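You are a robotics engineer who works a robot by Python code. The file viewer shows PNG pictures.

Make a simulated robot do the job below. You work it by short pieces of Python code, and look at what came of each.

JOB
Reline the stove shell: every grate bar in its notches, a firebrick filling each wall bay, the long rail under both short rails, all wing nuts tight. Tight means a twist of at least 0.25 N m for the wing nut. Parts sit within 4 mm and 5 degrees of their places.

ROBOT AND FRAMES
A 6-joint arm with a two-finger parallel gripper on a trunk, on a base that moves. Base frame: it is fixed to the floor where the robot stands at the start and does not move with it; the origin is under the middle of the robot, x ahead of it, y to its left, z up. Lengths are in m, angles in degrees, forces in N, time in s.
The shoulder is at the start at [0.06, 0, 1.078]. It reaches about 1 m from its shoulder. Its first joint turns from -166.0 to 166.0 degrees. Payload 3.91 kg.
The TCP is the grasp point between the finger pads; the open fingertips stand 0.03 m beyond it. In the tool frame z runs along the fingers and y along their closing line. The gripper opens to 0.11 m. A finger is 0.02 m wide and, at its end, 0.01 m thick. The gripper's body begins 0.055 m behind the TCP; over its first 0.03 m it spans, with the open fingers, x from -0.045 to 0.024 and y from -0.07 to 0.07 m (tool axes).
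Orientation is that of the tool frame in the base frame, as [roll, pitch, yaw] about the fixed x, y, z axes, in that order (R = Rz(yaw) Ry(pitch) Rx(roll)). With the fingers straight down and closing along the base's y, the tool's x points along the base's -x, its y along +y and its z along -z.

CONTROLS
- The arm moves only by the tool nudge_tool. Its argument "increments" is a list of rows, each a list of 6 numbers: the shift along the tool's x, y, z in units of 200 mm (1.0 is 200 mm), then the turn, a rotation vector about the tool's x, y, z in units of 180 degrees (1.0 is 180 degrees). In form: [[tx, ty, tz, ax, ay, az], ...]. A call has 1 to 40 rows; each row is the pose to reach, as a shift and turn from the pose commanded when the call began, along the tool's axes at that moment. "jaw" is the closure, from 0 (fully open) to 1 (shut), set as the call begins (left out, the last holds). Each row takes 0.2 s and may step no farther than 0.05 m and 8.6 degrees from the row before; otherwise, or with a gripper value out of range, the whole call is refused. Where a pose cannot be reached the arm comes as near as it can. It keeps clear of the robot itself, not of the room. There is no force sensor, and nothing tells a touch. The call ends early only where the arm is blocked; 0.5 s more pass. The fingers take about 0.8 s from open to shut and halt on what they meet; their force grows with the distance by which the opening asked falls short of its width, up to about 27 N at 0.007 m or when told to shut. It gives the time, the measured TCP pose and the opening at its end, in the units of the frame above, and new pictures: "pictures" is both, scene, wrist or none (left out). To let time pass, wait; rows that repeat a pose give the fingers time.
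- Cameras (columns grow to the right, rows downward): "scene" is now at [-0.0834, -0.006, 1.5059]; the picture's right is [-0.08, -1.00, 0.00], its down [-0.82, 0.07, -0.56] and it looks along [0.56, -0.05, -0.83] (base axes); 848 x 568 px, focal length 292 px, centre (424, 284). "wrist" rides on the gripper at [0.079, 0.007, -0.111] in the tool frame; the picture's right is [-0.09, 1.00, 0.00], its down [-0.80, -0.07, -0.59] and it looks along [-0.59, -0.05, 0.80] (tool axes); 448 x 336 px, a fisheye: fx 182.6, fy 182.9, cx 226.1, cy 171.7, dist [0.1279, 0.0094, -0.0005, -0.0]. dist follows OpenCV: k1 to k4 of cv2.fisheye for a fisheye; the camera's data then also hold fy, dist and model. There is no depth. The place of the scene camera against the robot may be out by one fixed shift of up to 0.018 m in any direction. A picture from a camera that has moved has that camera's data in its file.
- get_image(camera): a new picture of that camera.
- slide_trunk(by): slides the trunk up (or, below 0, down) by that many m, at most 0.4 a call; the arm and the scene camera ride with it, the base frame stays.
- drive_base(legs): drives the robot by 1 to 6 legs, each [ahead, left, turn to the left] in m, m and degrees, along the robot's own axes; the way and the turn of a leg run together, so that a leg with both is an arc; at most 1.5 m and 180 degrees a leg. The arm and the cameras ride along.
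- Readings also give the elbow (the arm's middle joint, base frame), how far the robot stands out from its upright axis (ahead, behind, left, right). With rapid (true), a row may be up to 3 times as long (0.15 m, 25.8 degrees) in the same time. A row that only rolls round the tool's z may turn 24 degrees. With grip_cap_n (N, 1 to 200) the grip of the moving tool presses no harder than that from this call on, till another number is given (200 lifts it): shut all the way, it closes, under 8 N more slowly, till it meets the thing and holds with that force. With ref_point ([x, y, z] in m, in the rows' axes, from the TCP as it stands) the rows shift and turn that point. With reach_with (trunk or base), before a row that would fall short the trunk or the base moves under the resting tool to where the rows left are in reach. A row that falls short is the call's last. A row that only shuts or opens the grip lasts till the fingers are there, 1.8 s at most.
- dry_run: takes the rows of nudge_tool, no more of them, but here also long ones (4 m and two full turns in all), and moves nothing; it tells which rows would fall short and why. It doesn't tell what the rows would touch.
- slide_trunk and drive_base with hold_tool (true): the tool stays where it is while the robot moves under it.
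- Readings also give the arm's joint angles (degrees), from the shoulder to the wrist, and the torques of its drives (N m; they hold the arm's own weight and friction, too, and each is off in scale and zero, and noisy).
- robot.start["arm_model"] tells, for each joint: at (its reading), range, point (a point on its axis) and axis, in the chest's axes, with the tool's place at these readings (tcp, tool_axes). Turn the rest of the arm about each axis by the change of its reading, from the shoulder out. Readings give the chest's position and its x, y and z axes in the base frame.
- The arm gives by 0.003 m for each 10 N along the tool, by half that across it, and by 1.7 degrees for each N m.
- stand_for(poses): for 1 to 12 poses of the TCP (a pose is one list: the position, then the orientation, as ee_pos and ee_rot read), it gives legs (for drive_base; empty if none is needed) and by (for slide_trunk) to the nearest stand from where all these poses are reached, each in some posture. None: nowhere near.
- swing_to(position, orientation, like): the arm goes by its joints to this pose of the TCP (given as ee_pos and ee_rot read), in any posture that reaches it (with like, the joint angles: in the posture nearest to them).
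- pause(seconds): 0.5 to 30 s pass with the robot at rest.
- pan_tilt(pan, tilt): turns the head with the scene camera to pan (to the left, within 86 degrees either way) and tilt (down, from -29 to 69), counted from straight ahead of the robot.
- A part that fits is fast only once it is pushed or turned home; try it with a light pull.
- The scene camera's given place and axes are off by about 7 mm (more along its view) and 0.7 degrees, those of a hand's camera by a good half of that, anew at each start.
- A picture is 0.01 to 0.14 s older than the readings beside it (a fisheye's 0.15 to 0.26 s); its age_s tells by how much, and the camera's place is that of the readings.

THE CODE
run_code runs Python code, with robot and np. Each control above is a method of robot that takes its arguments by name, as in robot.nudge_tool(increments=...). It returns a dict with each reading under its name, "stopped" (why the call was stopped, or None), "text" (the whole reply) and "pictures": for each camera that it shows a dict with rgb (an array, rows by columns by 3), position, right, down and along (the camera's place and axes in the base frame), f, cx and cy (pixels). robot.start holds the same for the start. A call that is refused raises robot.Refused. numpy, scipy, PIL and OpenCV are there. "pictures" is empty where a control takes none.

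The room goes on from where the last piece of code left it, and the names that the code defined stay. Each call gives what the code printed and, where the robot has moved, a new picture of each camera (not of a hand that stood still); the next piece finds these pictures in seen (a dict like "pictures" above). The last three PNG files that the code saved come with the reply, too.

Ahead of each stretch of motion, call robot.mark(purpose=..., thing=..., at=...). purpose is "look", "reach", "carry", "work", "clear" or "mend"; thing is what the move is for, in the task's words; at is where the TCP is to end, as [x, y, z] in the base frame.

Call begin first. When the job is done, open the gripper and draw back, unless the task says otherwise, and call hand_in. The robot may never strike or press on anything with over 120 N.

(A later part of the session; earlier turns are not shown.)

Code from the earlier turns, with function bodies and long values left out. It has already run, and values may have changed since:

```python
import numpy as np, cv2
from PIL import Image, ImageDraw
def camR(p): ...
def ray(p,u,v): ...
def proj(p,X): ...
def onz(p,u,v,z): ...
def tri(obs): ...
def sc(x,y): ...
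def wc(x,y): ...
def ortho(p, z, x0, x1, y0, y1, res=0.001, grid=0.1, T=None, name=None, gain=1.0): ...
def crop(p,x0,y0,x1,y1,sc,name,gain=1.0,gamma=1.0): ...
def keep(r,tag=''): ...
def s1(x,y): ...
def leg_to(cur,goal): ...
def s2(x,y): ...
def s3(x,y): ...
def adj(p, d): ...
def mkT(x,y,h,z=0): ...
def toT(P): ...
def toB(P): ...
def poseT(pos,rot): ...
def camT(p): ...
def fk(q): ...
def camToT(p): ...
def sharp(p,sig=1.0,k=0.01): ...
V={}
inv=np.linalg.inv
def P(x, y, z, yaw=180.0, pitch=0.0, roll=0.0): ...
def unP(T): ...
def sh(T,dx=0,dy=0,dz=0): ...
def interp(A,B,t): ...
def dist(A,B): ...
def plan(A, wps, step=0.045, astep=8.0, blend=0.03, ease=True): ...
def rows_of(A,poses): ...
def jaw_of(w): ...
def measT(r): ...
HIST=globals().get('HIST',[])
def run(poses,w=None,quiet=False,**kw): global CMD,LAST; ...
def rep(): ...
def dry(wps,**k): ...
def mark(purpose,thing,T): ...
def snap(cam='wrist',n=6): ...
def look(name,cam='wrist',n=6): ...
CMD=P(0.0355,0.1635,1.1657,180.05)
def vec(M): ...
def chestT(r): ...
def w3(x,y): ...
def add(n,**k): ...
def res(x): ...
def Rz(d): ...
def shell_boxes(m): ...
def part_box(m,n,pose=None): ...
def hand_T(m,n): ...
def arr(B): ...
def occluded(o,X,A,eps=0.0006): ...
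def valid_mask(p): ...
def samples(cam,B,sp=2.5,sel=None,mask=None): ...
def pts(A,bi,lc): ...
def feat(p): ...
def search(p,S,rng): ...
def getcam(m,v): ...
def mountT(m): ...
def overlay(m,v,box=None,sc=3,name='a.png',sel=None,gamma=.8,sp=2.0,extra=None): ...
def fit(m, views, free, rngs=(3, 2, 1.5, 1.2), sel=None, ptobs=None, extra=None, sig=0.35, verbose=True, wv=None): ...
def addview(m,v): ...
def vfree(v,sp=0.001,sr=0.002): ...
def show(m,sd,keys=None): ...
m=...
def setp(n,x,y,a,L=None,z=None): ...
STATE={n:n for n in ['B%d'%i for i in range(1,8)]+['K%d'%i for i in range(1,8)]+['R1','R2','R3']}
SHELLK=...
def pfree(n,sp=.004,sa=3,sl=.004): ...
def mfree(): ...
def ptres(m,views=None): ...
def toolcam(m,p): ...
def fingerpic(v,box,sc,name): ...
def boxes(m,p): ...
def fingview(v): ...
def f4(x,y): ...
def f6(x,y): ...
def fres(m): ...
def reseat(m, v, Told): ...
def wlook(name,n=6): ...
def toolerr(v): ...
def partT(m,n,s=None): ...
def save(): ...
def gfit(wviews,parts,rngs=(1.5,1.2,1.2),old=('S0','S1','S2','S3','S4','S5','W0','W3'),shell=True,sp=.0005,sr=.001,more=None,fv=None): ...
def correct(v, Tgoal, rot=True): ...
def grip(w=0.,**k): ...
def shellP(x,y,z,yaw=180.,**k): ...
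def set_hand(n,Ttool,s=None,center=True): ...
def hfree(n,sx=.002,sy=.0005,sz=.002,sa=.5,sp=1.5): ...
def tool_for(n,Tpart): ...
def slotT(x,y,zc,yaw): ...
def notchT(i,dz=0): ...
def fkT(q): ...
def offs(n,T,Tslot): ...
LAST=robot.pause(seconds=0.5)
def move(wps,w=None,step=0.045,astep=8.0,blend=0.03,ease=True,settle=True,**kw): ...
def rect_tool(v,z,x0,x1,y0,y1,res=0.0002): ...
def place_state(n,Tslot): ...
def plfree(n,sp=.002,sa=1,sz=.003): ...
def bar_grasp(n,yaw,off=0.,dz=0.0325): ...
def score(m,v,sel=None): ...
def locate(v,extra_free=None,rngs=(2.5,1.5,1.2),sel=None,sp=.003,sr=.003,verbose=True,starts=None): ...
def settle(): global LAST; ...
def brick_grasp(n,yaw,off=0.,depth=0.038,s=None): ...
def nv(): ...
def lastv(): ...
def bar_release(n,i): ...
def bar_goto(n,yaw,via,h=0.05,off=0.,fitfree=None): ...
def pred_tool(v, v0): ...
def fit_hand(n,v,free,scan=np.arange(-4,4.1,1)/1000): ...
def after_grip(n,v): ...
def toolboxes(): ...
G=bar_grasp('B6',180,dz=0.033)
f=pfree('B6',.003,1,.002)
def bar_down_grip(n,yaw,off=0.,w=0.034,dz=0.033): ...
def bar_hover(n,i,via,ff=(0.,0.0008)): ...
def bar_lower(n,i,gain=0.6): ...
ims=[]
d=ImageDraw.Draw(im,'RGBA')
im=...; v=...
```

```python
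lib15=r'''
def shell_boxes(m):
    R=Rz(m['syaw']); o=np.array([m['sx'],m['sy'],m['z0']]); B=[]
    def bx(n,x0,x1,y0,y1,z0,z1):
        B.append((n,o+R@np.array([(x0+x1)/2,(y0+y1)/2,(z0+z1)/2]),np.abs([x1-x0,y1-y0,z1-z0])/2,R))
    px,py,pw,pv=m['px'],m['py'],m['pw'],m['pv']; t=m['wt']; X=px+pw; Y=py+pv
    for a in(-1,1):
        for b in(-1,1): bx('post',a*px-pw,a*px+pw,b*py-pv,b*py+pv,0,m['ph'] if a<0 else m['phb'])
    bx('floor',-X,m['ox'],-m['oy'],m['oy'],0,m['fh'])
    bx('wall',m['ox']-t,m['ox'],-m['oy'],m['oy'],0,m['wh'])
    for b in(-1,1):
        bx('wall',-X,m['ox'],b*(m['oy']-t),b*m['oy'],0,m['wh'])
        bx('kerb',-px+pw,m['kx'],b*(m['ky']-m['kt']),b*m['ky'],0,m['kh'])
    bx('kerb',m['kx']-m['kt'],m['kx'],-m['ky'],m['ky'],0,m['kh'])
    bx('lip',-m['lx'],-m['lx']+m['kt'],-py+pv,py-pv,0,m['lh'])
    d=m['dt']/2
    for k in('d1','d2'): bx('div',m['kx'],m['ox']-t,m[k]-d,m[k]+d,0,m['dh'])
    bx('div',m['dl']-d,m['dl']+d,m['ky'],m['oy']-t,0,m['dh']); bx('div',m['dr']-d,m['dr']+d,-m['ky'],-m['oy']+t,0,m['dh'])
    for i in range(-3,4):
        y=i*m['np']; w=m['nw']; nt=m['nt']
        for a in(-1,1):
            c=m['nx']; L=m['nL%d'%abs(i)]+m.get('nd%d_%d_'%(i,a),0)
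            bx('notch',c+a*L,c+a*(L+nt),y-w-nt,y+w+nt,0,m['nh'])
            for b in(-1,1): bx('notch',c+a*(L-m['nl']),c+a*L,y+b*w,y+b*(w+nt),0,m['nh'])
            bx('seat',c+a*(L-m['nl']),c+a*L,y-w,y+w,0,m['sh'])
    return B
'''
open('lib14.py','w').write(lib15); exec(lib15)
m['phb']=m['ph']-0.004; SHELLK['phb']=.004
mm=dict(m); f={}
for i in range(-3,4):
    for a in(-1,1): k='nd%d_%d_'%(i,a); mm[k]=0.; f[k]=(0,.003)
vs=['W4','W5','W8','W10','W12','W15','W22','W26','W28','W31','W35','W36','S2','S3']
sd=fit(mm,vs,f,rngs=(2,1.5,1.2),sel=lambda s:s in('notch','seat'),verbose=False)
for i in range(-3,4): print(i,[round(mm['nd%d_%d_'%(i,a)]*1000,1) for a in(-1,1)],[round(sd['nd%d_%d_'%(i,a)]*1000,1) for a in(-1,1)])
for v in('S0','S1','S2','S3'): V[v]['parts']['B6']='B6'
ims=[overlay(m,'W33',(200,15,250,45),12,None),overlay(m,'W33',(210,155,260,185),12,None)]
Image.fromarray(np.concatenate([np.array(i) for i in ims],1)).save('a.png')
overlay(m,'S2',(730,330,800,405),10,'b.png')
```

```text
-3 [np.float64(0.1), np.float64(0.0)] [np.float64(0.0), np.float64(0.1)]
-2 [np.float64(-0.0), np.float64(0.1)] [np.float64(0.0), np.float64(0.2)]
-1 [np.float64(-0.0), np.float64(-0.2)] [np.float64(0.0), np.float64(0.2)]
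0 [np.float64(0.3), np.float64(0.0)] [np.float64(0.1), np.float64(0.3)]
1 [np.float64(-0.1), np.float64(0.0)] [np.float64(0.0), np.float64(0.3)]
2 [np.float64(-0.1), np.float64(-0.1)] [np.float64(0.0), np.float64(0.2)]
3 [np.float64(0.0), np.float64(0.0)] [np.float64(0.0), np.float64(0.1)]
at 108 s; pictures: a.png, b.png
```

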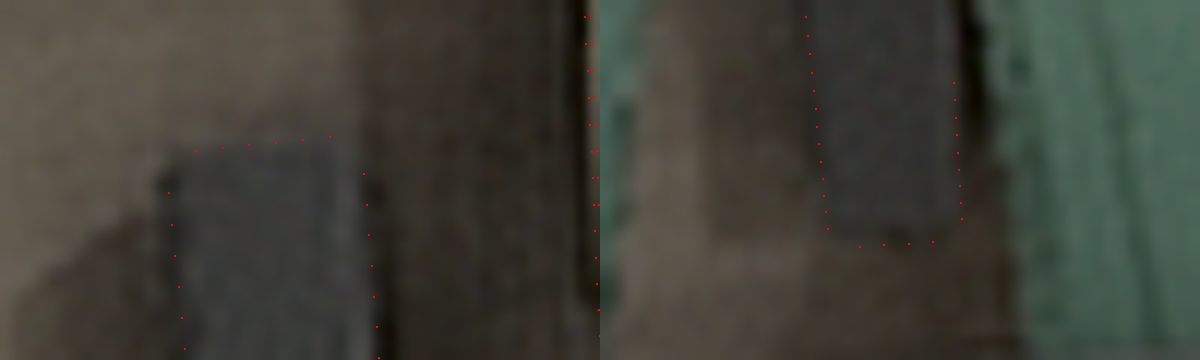

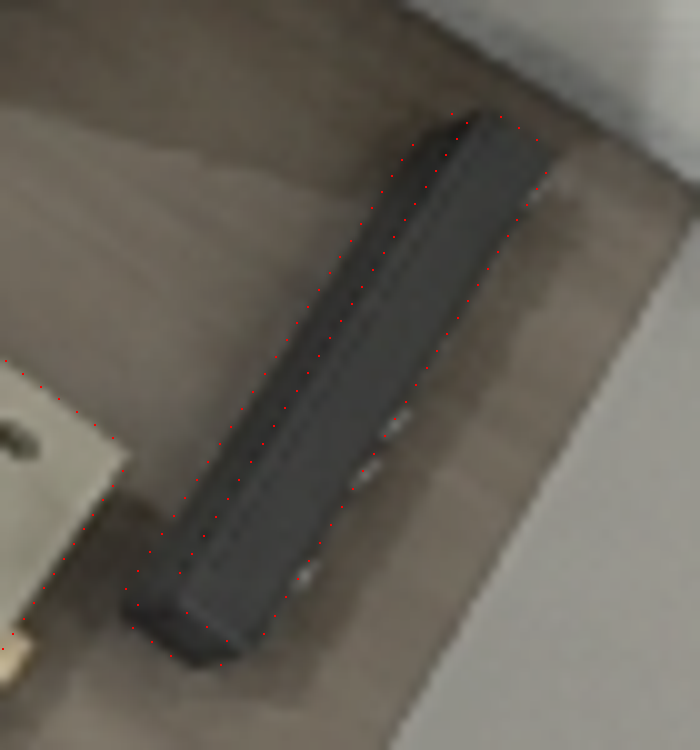

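```python
m['B6hx']=-0.0030; m['B6hy']=0.0001; m['B6ha']=0.; m['B6hz']=0.0255
mark('mend','grate bar',sh(CMD,dy=0.0012))
C0=CMD.copy()
run([sh(C0,dz=0.005,dx=0.0003,dy=0.0003),sh(C0,dz=0.006,dx=0.0006,dy=0.0013),sh(C0,dz=0.003,dx=0.0006,dy=0.0013),sh(C0,dz=0.0005,dx=0.0006,dy=0.0013)]); settle()
v=nv(); wlook(v); T=locate(v); offs('B6',T,notchT(-1)); print(measT(LAST)[:3,3],fkT(LAST['joint angles'])[:3,3])
ims=[]
for v in('W36',lastv()):
    im,xs,ys=rect_tool(v,0.0185,0.05,0.105,-0.025,0.025,0.0001); ims.append(np.clip(im*2.4,0,255).astype(np.uint8))
Image.fromarray(np.concatenate(ims,1)).save('a.png')
```

```text
t109.4 cmd [ -0.0118  -0.0395   0.8546 180.1246  -0.       0.    ] err mm [ 1.2 -2.6  7.4] deg [-0.    0.2   0.28] w 0.0178 q [-8.6, 44.6, 0.0, 113.7, 0.0, 21.8, 8.2] tq [-0.47, -13.88, -1.27, -1.31, 0.21, 0.41, -0.07]
score 0.59 W37 vis-cam [1.23 1.35 0.84] vis-meas [ 0.01  0.76 -0.32 -0.04 -0.04 -0.17] vis-cmd [ 1.31 -1.77  6.95 -0.04  0.06  0.11]
B6 part-slot mm [-1.24  0.65  4.48] deg [-0.04  0.1   0.11]
[-0.0105 -0.042   0.8619] [-0.0119 -0.0417  0.8615]
at 110 s; pictures: scene, wrist, a.png
```

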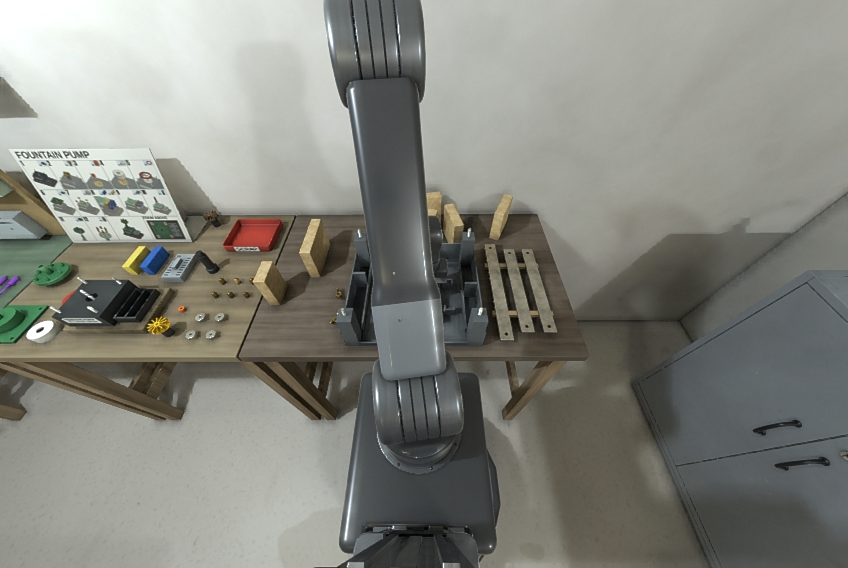

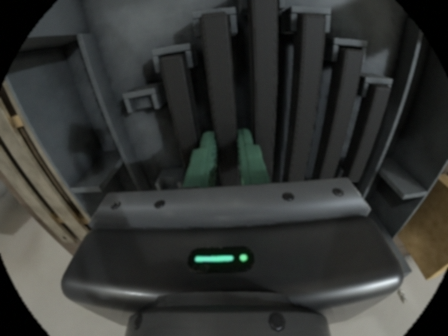

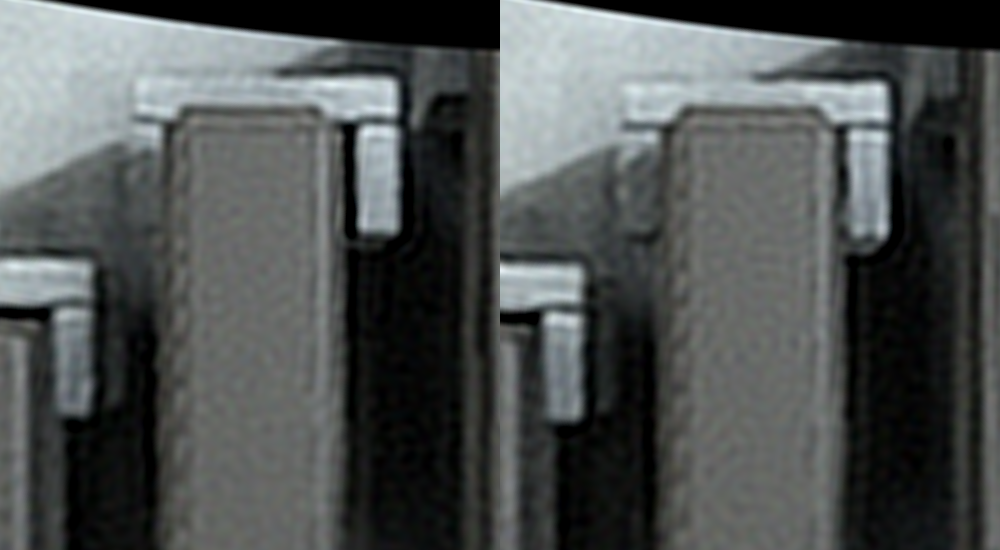

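```python
C0=CMD.copy()
run([sh(C0,dz=0.005,dx=0.0005),sh(C0,dz=0.009,dx=0.002,dy=-0.0004)]); settle()
v=nv(); wlook(v); T=locate(v); d,a=offs('B6',T,notchT(-1))
im,xs,ys=rect_tool(v,0.0185,0.05,0.105,-0.025,0.025,0.0001); Image.fromarray(np.clip(im*2.4,0,255).astype(np.uint8)).save('a.png')
```

```text
t110.8 cmd [ -0.0098  -0.0399   0.8636 180.1246  -0.       0.    ] err mm [-1.5 -1.2  1.3] deg [0.1  0.2  0.08] w 0.0178 q [-8.6, 44.0, 0.0, 113.7, 0.1, 22.5, 8.3] tq [-0.14, -21.55, -1.26, -4.37, -0.71, -0.05, 0.02]
score 0.59 W38 vis-cam [-0.09  0.12 -0.4 ] vis-meas [ 0.74  0.3   0.04 -0.1   0.02 -0.06] vis-cmd [-0.24 -0.84  1.7   0.    0.22  0.01]
B6 part-slot mm [-0.86  1.19  8.23] deg [0.   0.25 0.01]
at 111 s; pictures: scene, wrist, a.png
```

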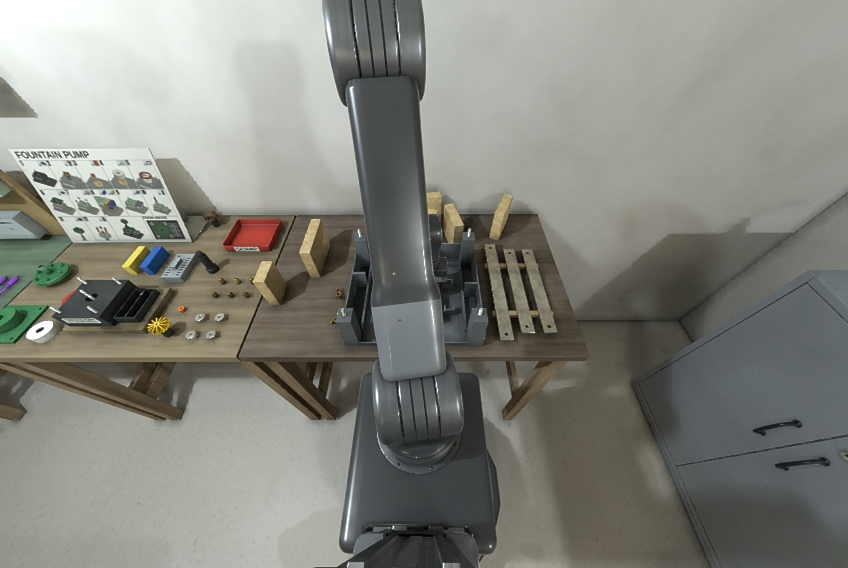

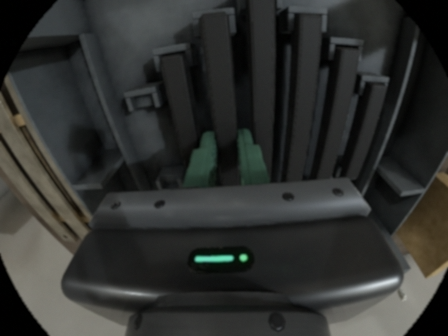

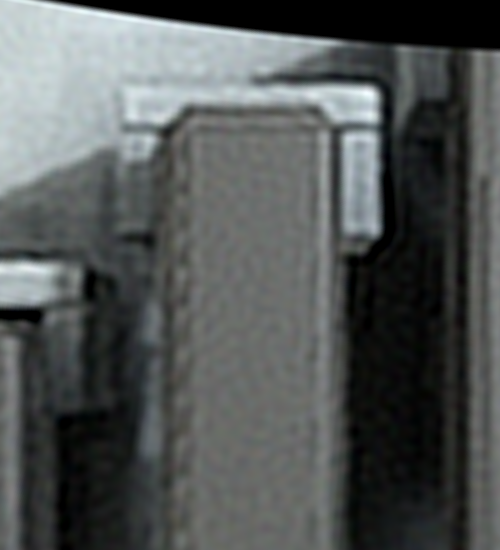

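```python
m['B6hx']=-0.0024
C0=CMD.copy(); g=sh(C0,dx=0.0016,dy=-0.0005)
run([g,sh(g,dz=-0.003),sh(g,dz=-0.006),sh(g,dz=-0.009)]); settle()
v=nv(); wlook(v); T=locate(v); d,a=offs('B6',T,notchT(-1)); print(measT(LAST)[:3,3],fkT(LAST['joint angles'])[:3,3],LAST['joint torques'])
im,xs,ys=rect_tool(v,0.0185,0.05,0.105,-0.025,0.025,0.0001); Image.fromarray(np.clip(im*2.4,0,255).astype(np.uint8)).save('a.png')
```

```text
t112.4 cmd [ -0.0082  -0.0404   0.8546 180.1246  -0.       0.    ] err mm [-0.3 -1.1  1.5] deg [ 0.   -0.2   0.18] w 0.0176 q [-8.5, 45.2, 0.0, 113.5, -0.1, 21.1, 8.4] tq [-0.37, -18.78, -1.33, -3.48, -0.53, -0.09, -0.01]
score 0.59 W39 vis-cam [ 0.49 -0.47  0.83] vis-meas [ 0.48  0.2   1.78 -0.03 -0.   -0.19] vis-cmd [ 0.17 -0.88  3.25 -0.03 -0.2  -0.01]
B6 part-slot mm [0.73 0.64 0.79] deg [-0.03 -0.17 -0.01]
[-0.0086 -0.0414  0.8561] [-0.0096 -0.0421  0.8582] [-0.29, -19.5, -1.14, -3.32, -0.41, 0.02, -0.01]
at 113 s; pictures: scene, wrist, a.png
```

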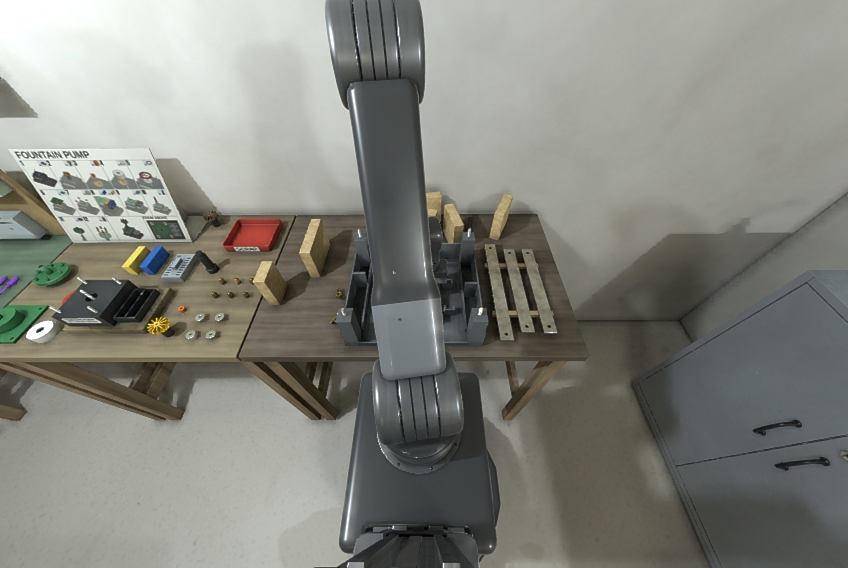

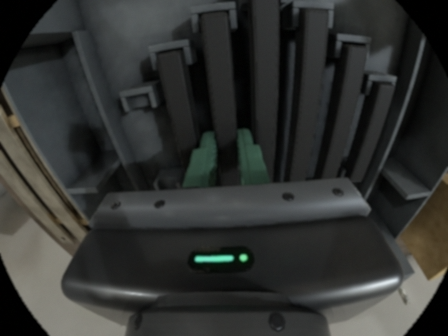

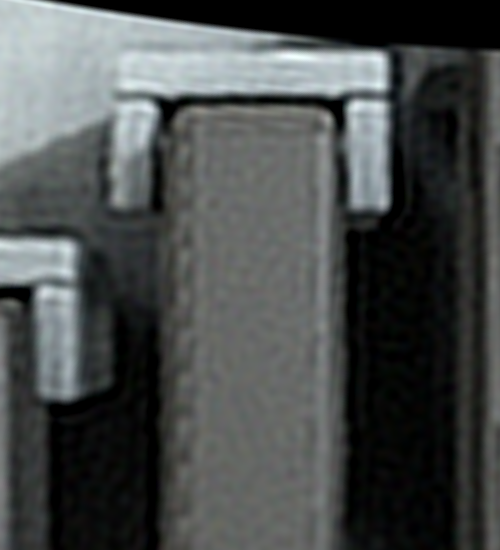

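```python
bar_release('B6',-1)
G=bar_grasp('B5',171,-0.022,dz=0.033); print(unP(G)); mark('reach','grate bar',G)
print(dry([sh(CMD,dz=0.15),sh(G,dz=0.17),G]))
move([(sh(CMD,dz=0.03),0.03),sh(CMD,dz=0.15),P(0.20,-0.155,1.02,174)],blend=0.05); settle()
v=nv(); wlook(v); f=pfree('B5',.003,2,.001)
for n in('K3','K4','K5','K6','K7'): f.update(pfree(n,.002,1,.001))
locate(v,f)
overlay(m,v,(0,0,448,200),3,'a.png',gamma=.7); save()
```

```text
[  0.3269  -0.2044   0.836  170.5929  -0.       0.    ]
every row is in reach
t116.3 cmd [  0.2    -0.155   1.02  174.     -0.      0.   ] err mm [-0.2 -4.3  2.3] deg [ 0.21  0.08 -0.  ] w 0.0237 q [6.4, 45.0, 0.0, 68.4, 0.2, 66.6, -0.6] tq [-0.53, -26.03, -1.36, -9.06, -1.15, -0.24, 0.02]
score 0.72 W40 vis-cam [-2.36 -0.12  0.11] vis-meas [-0.54  0.77  0.17 -0.1  -0.01 -0.06] vis-cmd [-0.69 -3.38  2.47  0.1  -0.03 -0.06]
B5x=0.3048(0.6) B5y=-0.2010(0.4) B5a=-9.3531(672.6) B5L=0.0982(0.9) K3x=0.2836(0.3) K3y=0.0736(0.4) K3a=-70.9168(337.6) K3L=0.1123(0.5) K4x=0.2673(0.2) K4y=-0.0419(0.2) K4a=73.4724(369.7) K4L=0.0749(0.4) K5x=0.3504(0.5) K5y=-0.0571(0.5) K5a=-77.8589(750.1) K5L=0.0724(0.6) K6x=0.2471(0.5) K6y=-0.1312(0.2) K6a=14.0699(185.8) K6L=0.1126(1.0) K7x=0.3000(0.5) K7y=-0.3024(0.4) K7a=-25.3188(272.0) K7L=0.1124(0.9)
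at 117 s; pictures: scene, wrist, a.png
```

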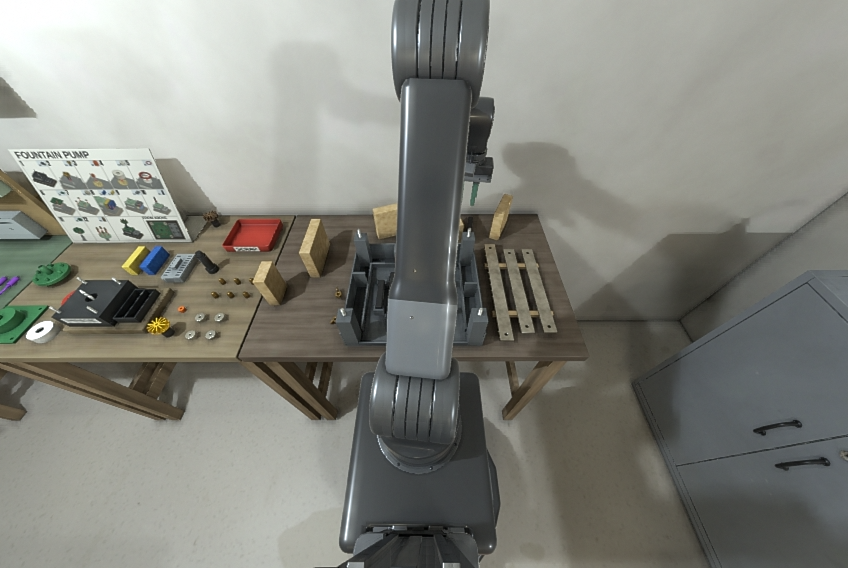

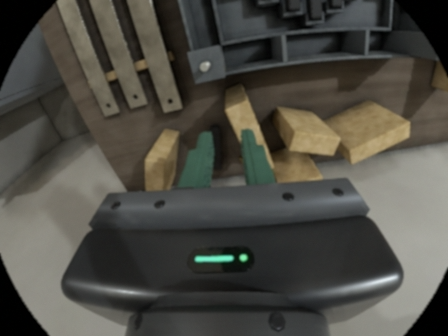

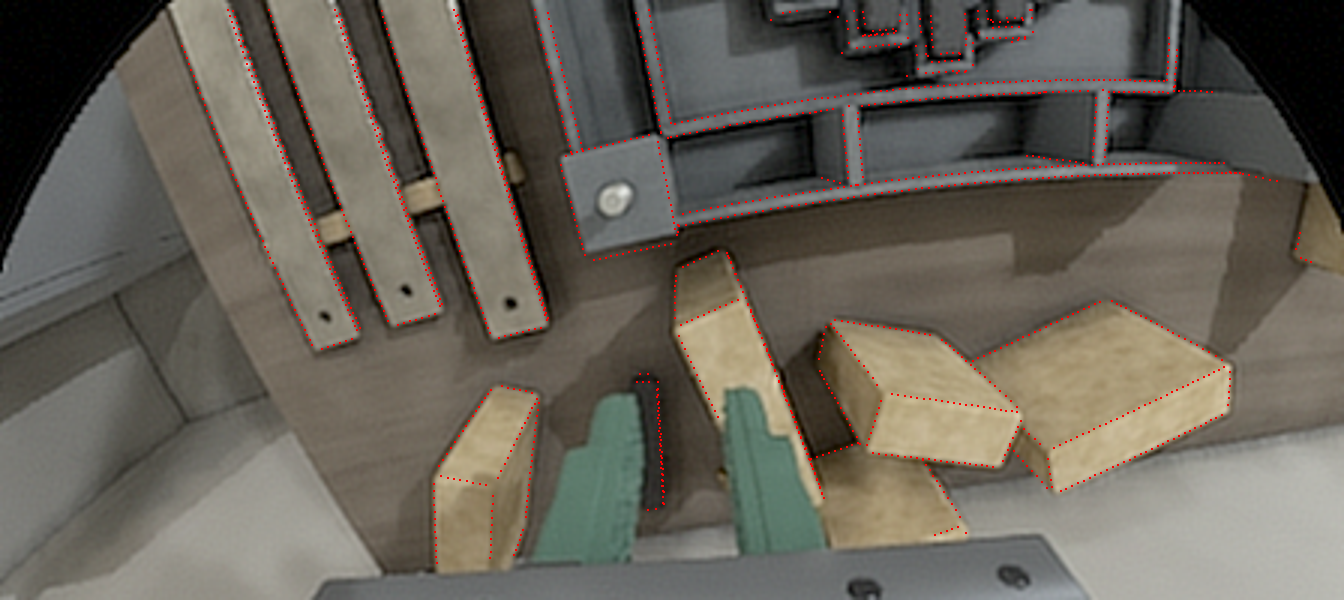

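```python
lib16=r'''
def tbox(n,x0,x1,y0,y1,z0,z1): return (n,np.array([(x0+x1)/2,(y0+y1)/2,(z0+z1)/2]),np.abs([x1-x0,y1-y0,z1-z0])/2,np.eye(3))
def boxpts(b,sp=0.003):
    n,c,h,R=b; ax=[np.linspace(-1,1,max(2,int(2*h[i]/sp)+1)) for i in range(3)]; o=[]
    for i in range(3):
        for s in(-1,1):
            a=list(ax); a[i]=np.array([s]); o.append(np.stack(np.meshgrid(*a,indexing='ij'),-1).reshape(-1,3))
    return c+(np.concatenate(o)*h)@R.T
def toolpts(w):
    d={'body':boxpts(tbox('b',-.045,.026,-.07,.07,-.055,-.105)),'cam':boxpts(tbox('c',.03,.10,-.012,.025,-.097,-.14))}
    a,z=np.meshgrid(np.linspace(0,2*np.pi,48),np.linspace(-.105,-.26,30)); r=np.where(z>-.16,.042,.052); d['wrist']=np.stack([r*np.cos(a),r*np.sin(a),z],-1).reshape(-1,3)
    d['fing']=np.concatenate([boxpts(tbox('f',-.01,.01,s*w/2,s*(w/2+t),z0,z1),.002) for s in(-1,1) for t,z0,z1 in((.01,.002,.03),(.015,-.055,.002))])
    return d
WALL=0.396
def sdf(P_,b):
    q=np.abs((P_-b[1])@b[3])-b[2]; return np.linalg.norm(np.maximum(q,0),axis=1)+np.minimum(q.max(1),0)
def world(skip=()):
    B=shell_boxes(m)+[part_box(m,n,s) for n,s in STATE.items() if s!='hand' and n not in skip]
    for a in(-1,1):
        for b in(-1,1): B.append(('stud',slotT(a*m['px'],b*m['py'],0.13,0)[:3,3],np.array([.004,.004,.018]),np.eye(3)))
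    B.append(('WALL',np.array([WALL+.5,0,1.]),np.array([.5,3,1.5]),np.eye(3))); return B
def clear(Ts,w,skip=(),held=None,show_=True):
    if not isinstance(Ts,list): Ts=[Ts]
    tp=toolpts(w); B=world(skip); out={}
    if held: H=hand_T(m,held); tp['held']=boxpts((held,H[:3,3],part_box(m,held)[2],H[:3,:3]))
    for T in Ts:
        for k,p in tp.items():
            Q=p@T[:3,:3].T+T[:3,3]; c=Q.mean(0); r=np.linalg.norm(Q-c,axis=1).max()
            for b in B:
                if sdf(c[None],b)[0]>r+0.05: continue
                d=sdf(Q,b).min()
                if d<out.get(k,(.05,''))[0]: out[k]=(d,b[0])
    if show_: print({k:(round(float(v[0])*1000,1),v[1]) for k,v in out.items()})
    return out
'''
open('lib15.py','w').write(lib16); exec(lib16)
m['kw']=0.032
for off in(-0.015,-0.02,-0.025):
    for dy in (0,):
        G=bar_grasp('B5',171,off,dz=0.033); print(off,end=' '); clear([G,sh(G,dz=.02)],0.03,skip=('B5',))
for i in (1,2,3): print([ (n,tri([(getcam(m,v),*uv) for v,uv in ob])) for n,ob in [('N3',[('S0',sc(578,562)),('S1',s1(829,376)),('W0',wc(345,712))])]]); break
crop(sharp(V['W33'],1.1,.004),370,140,420,190,12,'a.png',gamma=.7)
crop(V['S1'],590,175,630,210,16,'b.png',gamma=.7)
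```

```text
-0.015 {'body': (-0.1, 'K6'), 'cam': (21.6, 'K6'), 'wrist': (24.4, 'WALL'), 'fing': (40.2, 'K6')}
-0.02 {'body': (4.3, 'K6'), 'cam': (22.5, 'K6'), 'wrist': (19.5, 'WALL'), 'fing': (42.3, 'K6')}
-0.025 {'body': (9.3, 'K6'), 'cam': (23.5, 'K6'), 'wrist': (14.5, 'WALL'), 'fing': (44.9, 'K6')}
[('N3', (array([ 0.3462, -0.1449,  0.8076]), [0.003, 0.0018, 0.0012]))]
at 117 s; pictures: a.png, b.png
```

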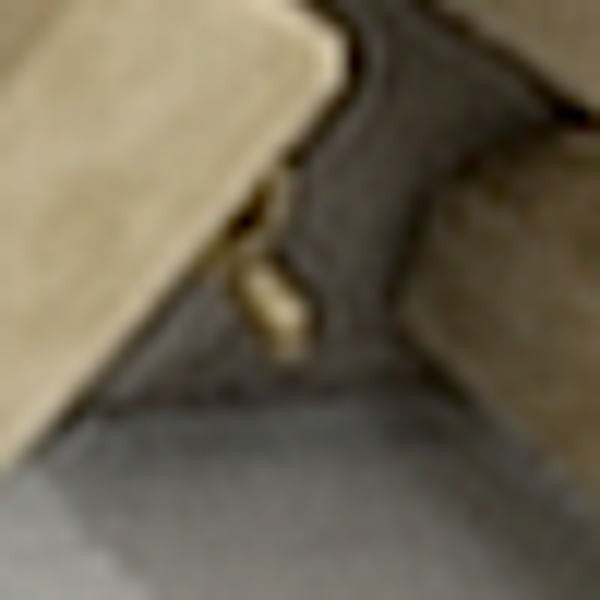

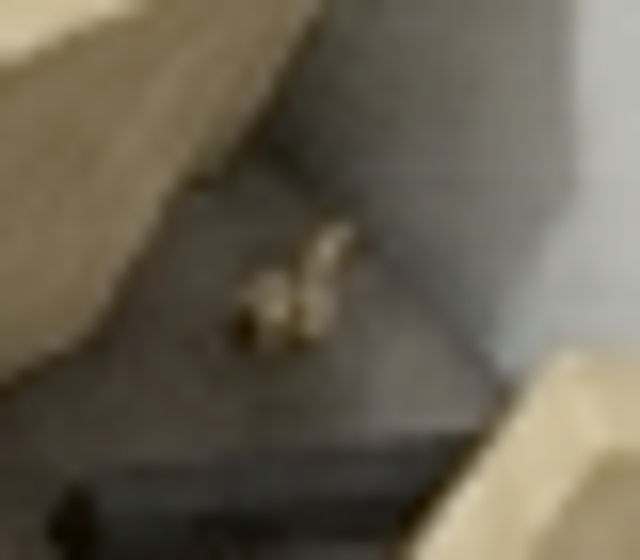

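```python
G=bar_grasp('B5',171,-0.023,dz=0.033); Hh=sh(G,dz=0.042,dy=0.002)
move([sh(Hh,dz=0.11,dx=-0.01),(sh(Hh,dz=0.06),0.035),(Hh,0.025)],w=0.032,blend=0.04); settle()
v=nv(); wlook(v); f=pfree('B5',.002,1,.001)
for n in('K6','K7'): f.update(pfree(n,.001,.5,.001))
T=locate(v,f); G=bar_grasp('B5',171,-0.023,dz=0.033); print(vec(inv(G)@T)); clear([G,sh(G,dz=.02)],0.032,skip=('B5',))
overlay(m,v,(0,0,448,200),3,'a.png',gamma=.7)
```

```text
t118.7 cmd [  0.3275  -0.2027   0.878  170.6469  -0.       0.    ] err mm [-1.  -1.8 -0.4] deg [0.03 0.2  0.05] w 0.0315 q [8.9, 72.1, 0.0, 38.5, 0.0, 69.4, 0.5] tq [-0.56, -32.9, -1.26, -9.53, -1.05, -0.21, 0.08]
score 0.63 W41 vis-cam [-3.04  1.34  1.3 ] vis-meas [-1.61  0.34  0.9  -0.36  0.01  0.07] vis-cmd [-2.3  -1.29  0.54 -0.35  0.11  0.12]
B5x=0.3049(0.2) B5y=-0.1995(0.2) B5a=-9.1769(344.5) B5L=0.0989(0.4) K6x=0.2470(0.5) K6y=-0.1323(0.2) K6a=14.2857(202.5) K6L=0.1124(0.9) K7x=0.3005(0.3) K7y=-0.3024(0.3) K7a=-25.2862(184.7) K7L=0.1126(0.6)
[  2.2   -1.26 -42.54   0.36   0.05   0.06]
{'body': (7.0, 'K6'), 'cam': (22.0, 'K6'), 'wrist': (16.4, 'WALL'), 'fing': (40.9, 'K6')}
at 119 s; pictures: scene, wrist, a.png
```

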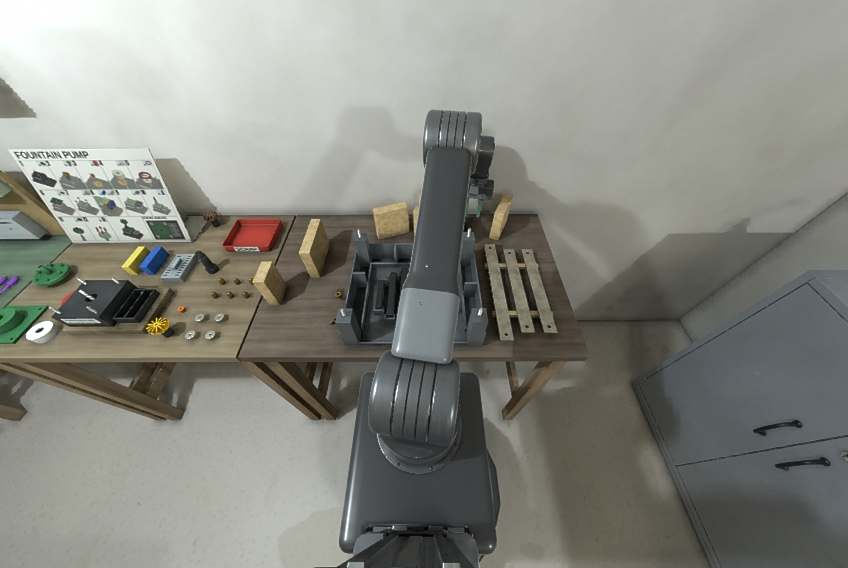

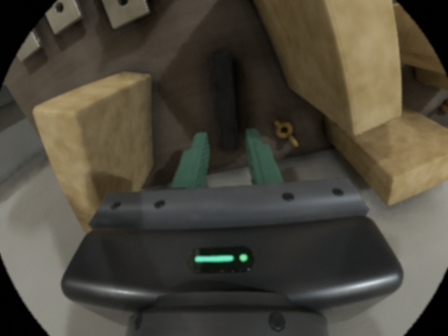

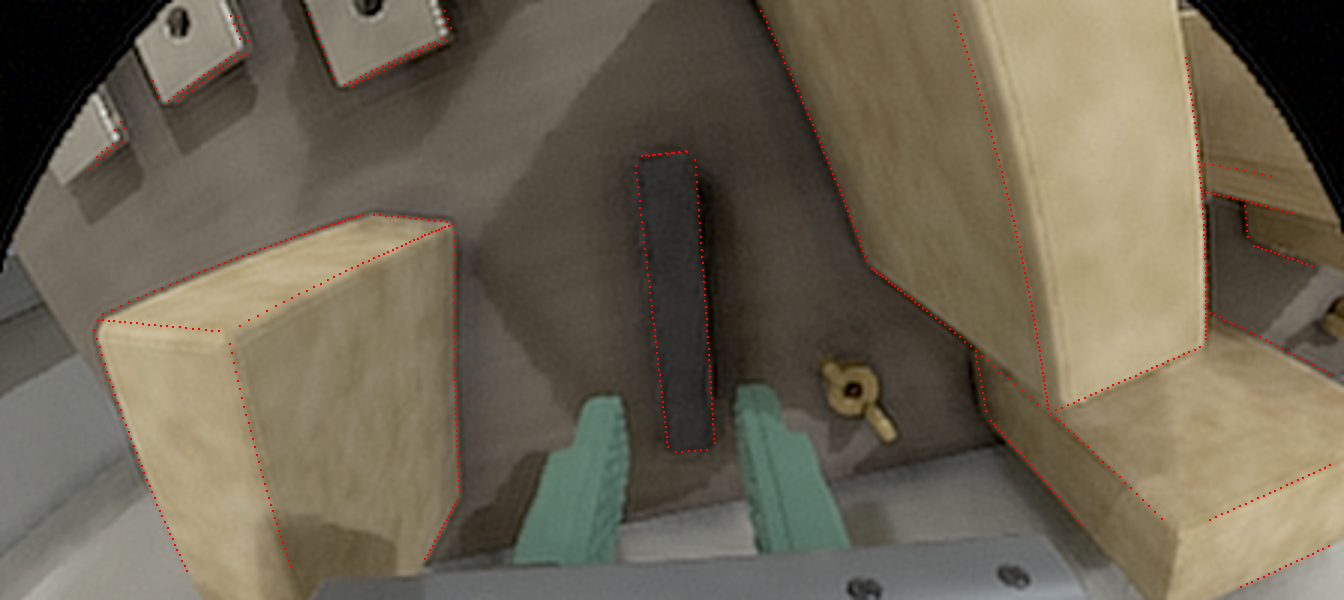

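```python
bar_down_grip('B5',171,-0.023,w=0.032,dz=0.0325)
def inhand_pic(v,x0,x1,z,name='a.png',gain=2.2,marks=(),yw=0.025,res=0.0001):
    im,xs,ys=rect_tool(v,z,x0,x1,-yw,yw,res); im=Image.fromarray(np.clip(im*gain,0,255).astype(np.uint8)); d=ImageDraw.Draw(im,'RGBA')
    for x in marks: d.line([(0,(x1-x)/res),(im.width,(x1-x)/res)],fill=(0,255,255,90)); d.text((2,(x1-x)/res),'%.4f'%x,fill=(255,255,0))
    if name: im.save(name)
    return im
inhand_pic(lastv(),0.045,0.095,m['B5hz']-0.005,marks=(m['B5hx']+m['B5L']/2,),gain=2.5)
```

```text
t120.4 cmd [  0.3299  -0.2019   0.8349 170.8231  -0.       0.    ] err mm [-2.4 -2.   0.6] deg [ 0.02  0.1  -0.12] w 0.0315 q [8.8, 75.9, 0.0, 37.7, 0.0, 66.4, 0.6] tq [-0.22, -32.65, -1.39, -9.27, -0.97, -0.19, -0.03]
t121.4 cmd [  0.3299  -0.2019   0.8349 170.8231  -0.       0.    ] err mm [-2.5 -1.4  0.4] deg [ 0.03  0.2  -0.12] w 0.0174 q [8.7, 75.9, 0.0, 37.7, 0.0, 66.5, 0.6] tq [-0.41, -33.01, -1.21, -9.65, -1.15, 0.03, -0.06]
W42 vis-cam [-3.39  1.44  0.75] vis-meas [-0.77  0.95  0.75 -0.36  0.02  0.09] vis-cmd [-3.27 -0.47  1.14 -0.32  0.22 -0.03]
from map [ 21.83   0.    26.22 180.    -0.     0.25]
hx scan [(np.float64(18.6), np.float64(0.07)), (np.float64(19.1), np.float64(0.09)), (np.float64(19.7), np.float64(0.15)), (np.float64(21.3), np.float64(0.36)), (np.float64(22.1), np.float64(0.46)), (np.float64(22.2), np.float64(0.48)), (np.float64(23.8), np.float64(0.3)), (np.float64(24.5), np.float64(0.22)), (np.float64(25.3), np.float64(0.07))]
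from picture [ 22.22   0.31  26.22 180.    -0.05   0.25]
at 121 s; pictures: scene, wrist, a.png
```

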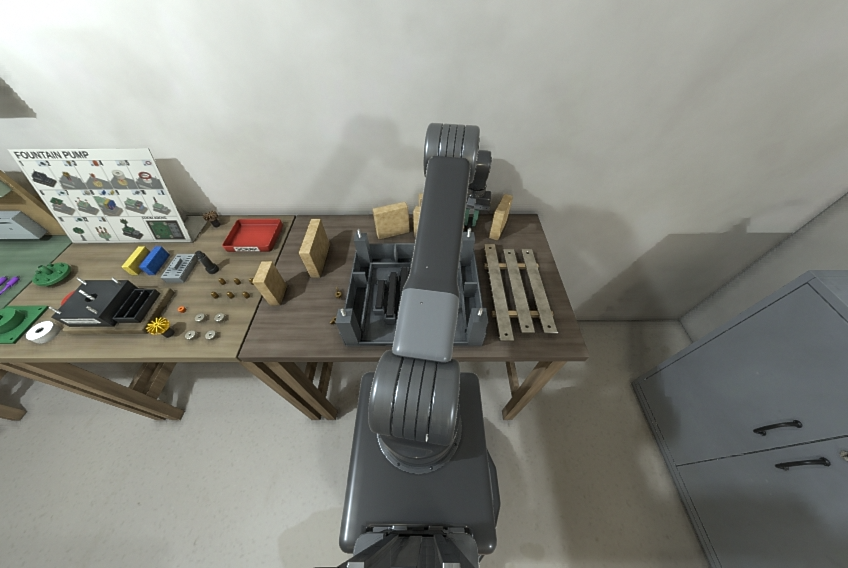

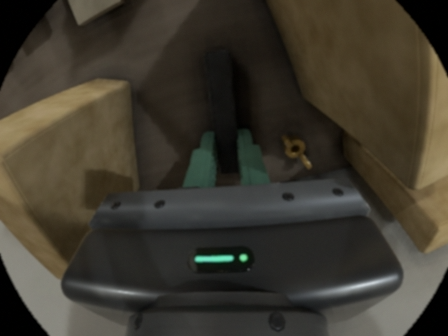

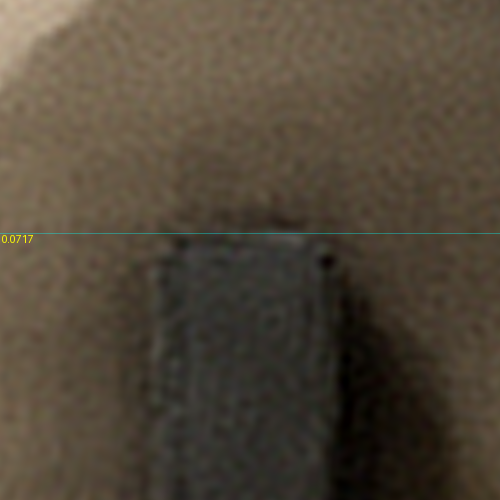

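```python
m['B5L']=0.0992; m['B5hx']=0.0222
m['B5hy']=0.; m['B5ha']=0.; m['B5hp']=0.
H=sh(tool_for('B5',notchT(-3,0.0115)),dx=-0.0003,dy=0.001,dz=-0.0015)
clear([H,sh(H,dz=-0.012)],0.018)
mark('carry','grate bar',tool_for('B5',notchT(-3)))
move([(sh(CMD,dz=0.05),0.022),sh(CMD,dz=0.175),P(0.04,-0.112,1.01),sh(H,dz=0.07),(H,0.025)],blend=0.04); settle()
v=nv(); wlook(v); T=locate(v); d,a=offs('B5',T,notchT(-3))
inhand_pic(v,0.045,0.095,m['B5hz']-0.005,marks=(m['B5hx']+m['B5L']/2,),gain=2.4)
overlay(m,v,(100,0,380,200),3,'b.png',gamma=.7)
```

```text
{'fing': (4.4, 'B7'), 'body': (40.8, 'div')}
t125.2 cmd [  0.0157  -0.1067   0.8678 180.1246  -0.       0.    ] err mm [-0.2 -3.4  1.2] deg [-0.2   0.1  -0.32] w 0.0174 q [2.1, 44.8, 0.0, 108.2, -0.5, 26.9, -1.4] tq [0.4, -22.19, -1.05, -4.87, -0.64, -0.01, 0.03]
score 0.55 W43 vis-cam [-0.76  1.2   0.49] vis-meas [ 0.28  0.48  1.04 -0.14 -0.3   0.01] vis-cmd [ 0.14 -2.99  2.62 -0.34 -0.2  -0.32]
B5 part-slot mm [-0.06 -2.02 12.55] deg [-0.34 -0.2  -0.32]
at 126 s; pictures: scene, wrist, a.png, b.png
```

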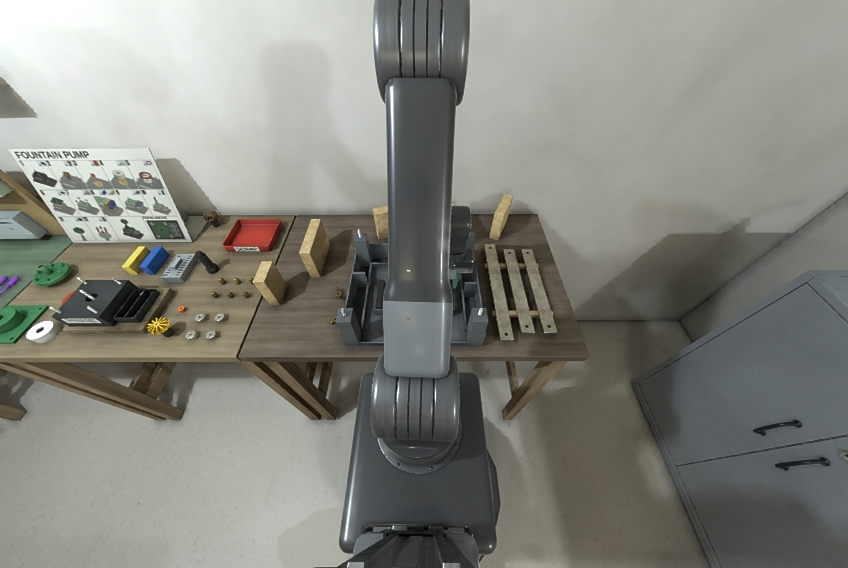

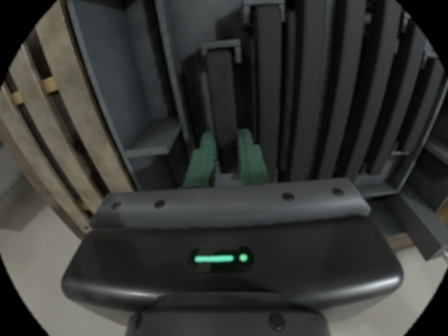

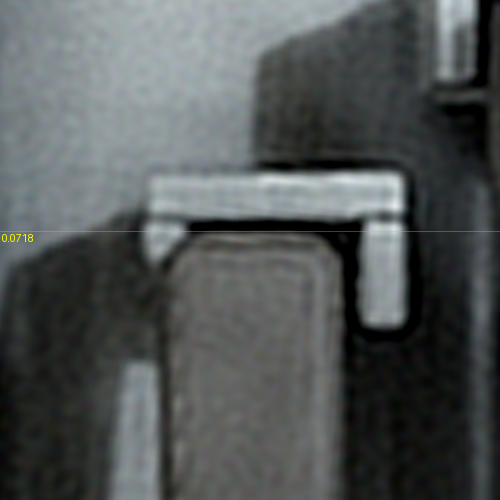

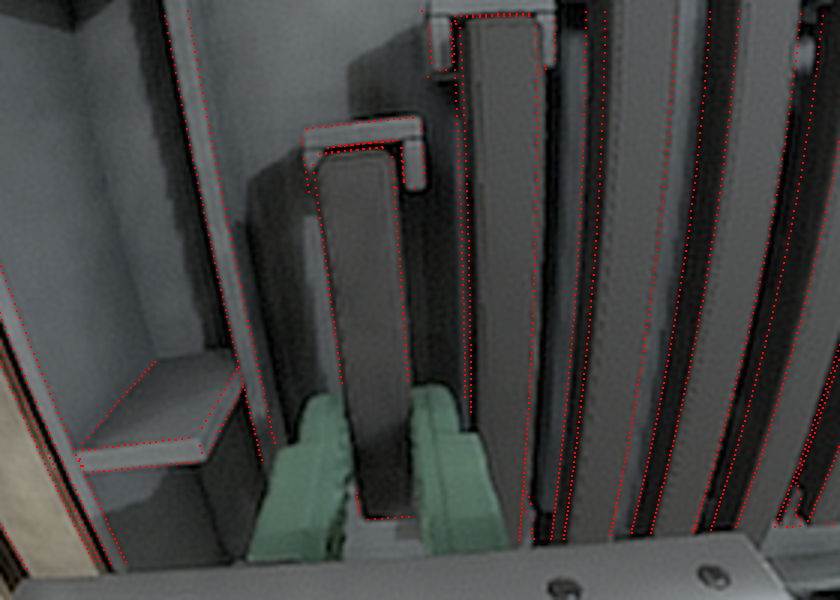

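```python
C0=CMD.copy(); g=sh(C0,dy=0.0014,dx=-0.0002)
run([sh(g,dz=-0.002),sh(g,dz=-0.005),sh(g,dz=-0.009),sh(g,dz=-0.0132)]); settle()
v=nv(); wlook(v); T=locate(v); d,a=offs('B5',T,notchT(-3)); print(measT(LAST)[:3,3],LAST['joint torques'])
inhand_pic(v,0.045,0.095,m['B5hz']-0.005,marks=(m['B5hx']+m['B5L']/2,),gain=2.4)
```

```text
t127.1 cmd [  0.0155  -0.1053   0.8546 180.1246  -0.       0.    ] err mm [ 0.  -1.6  2.5] deg [ 0.1   0.   -0.12] w 0.0174 q [1.7, 46.7, 0.0, 108.2, 0.1, 25.0, -1.8] tq [-1.08, -21.44, -1.19, -4.58, -0.37, -0.12, 0.07]
score 0.58 W44 vis-cam [0.54 0.25 0.95] vis-meas [-0.21  0.37  0.   -0.08 -0.27 -0.01] vis-cmd [-0.19 -1.21  2.48 -0.08 -0.27 -0.14]
B5 part-slot mm [-0.57  1.21 -0.82] deg [-0.08 -0.27 -0.14]
[ 0.0155 -0.1068  0.8571] [-1.08, -21.29, -1.03, -4.11, -0.33, -0.16, 0.03]
at 128 s; pictures: scene, wrist, a.png
```

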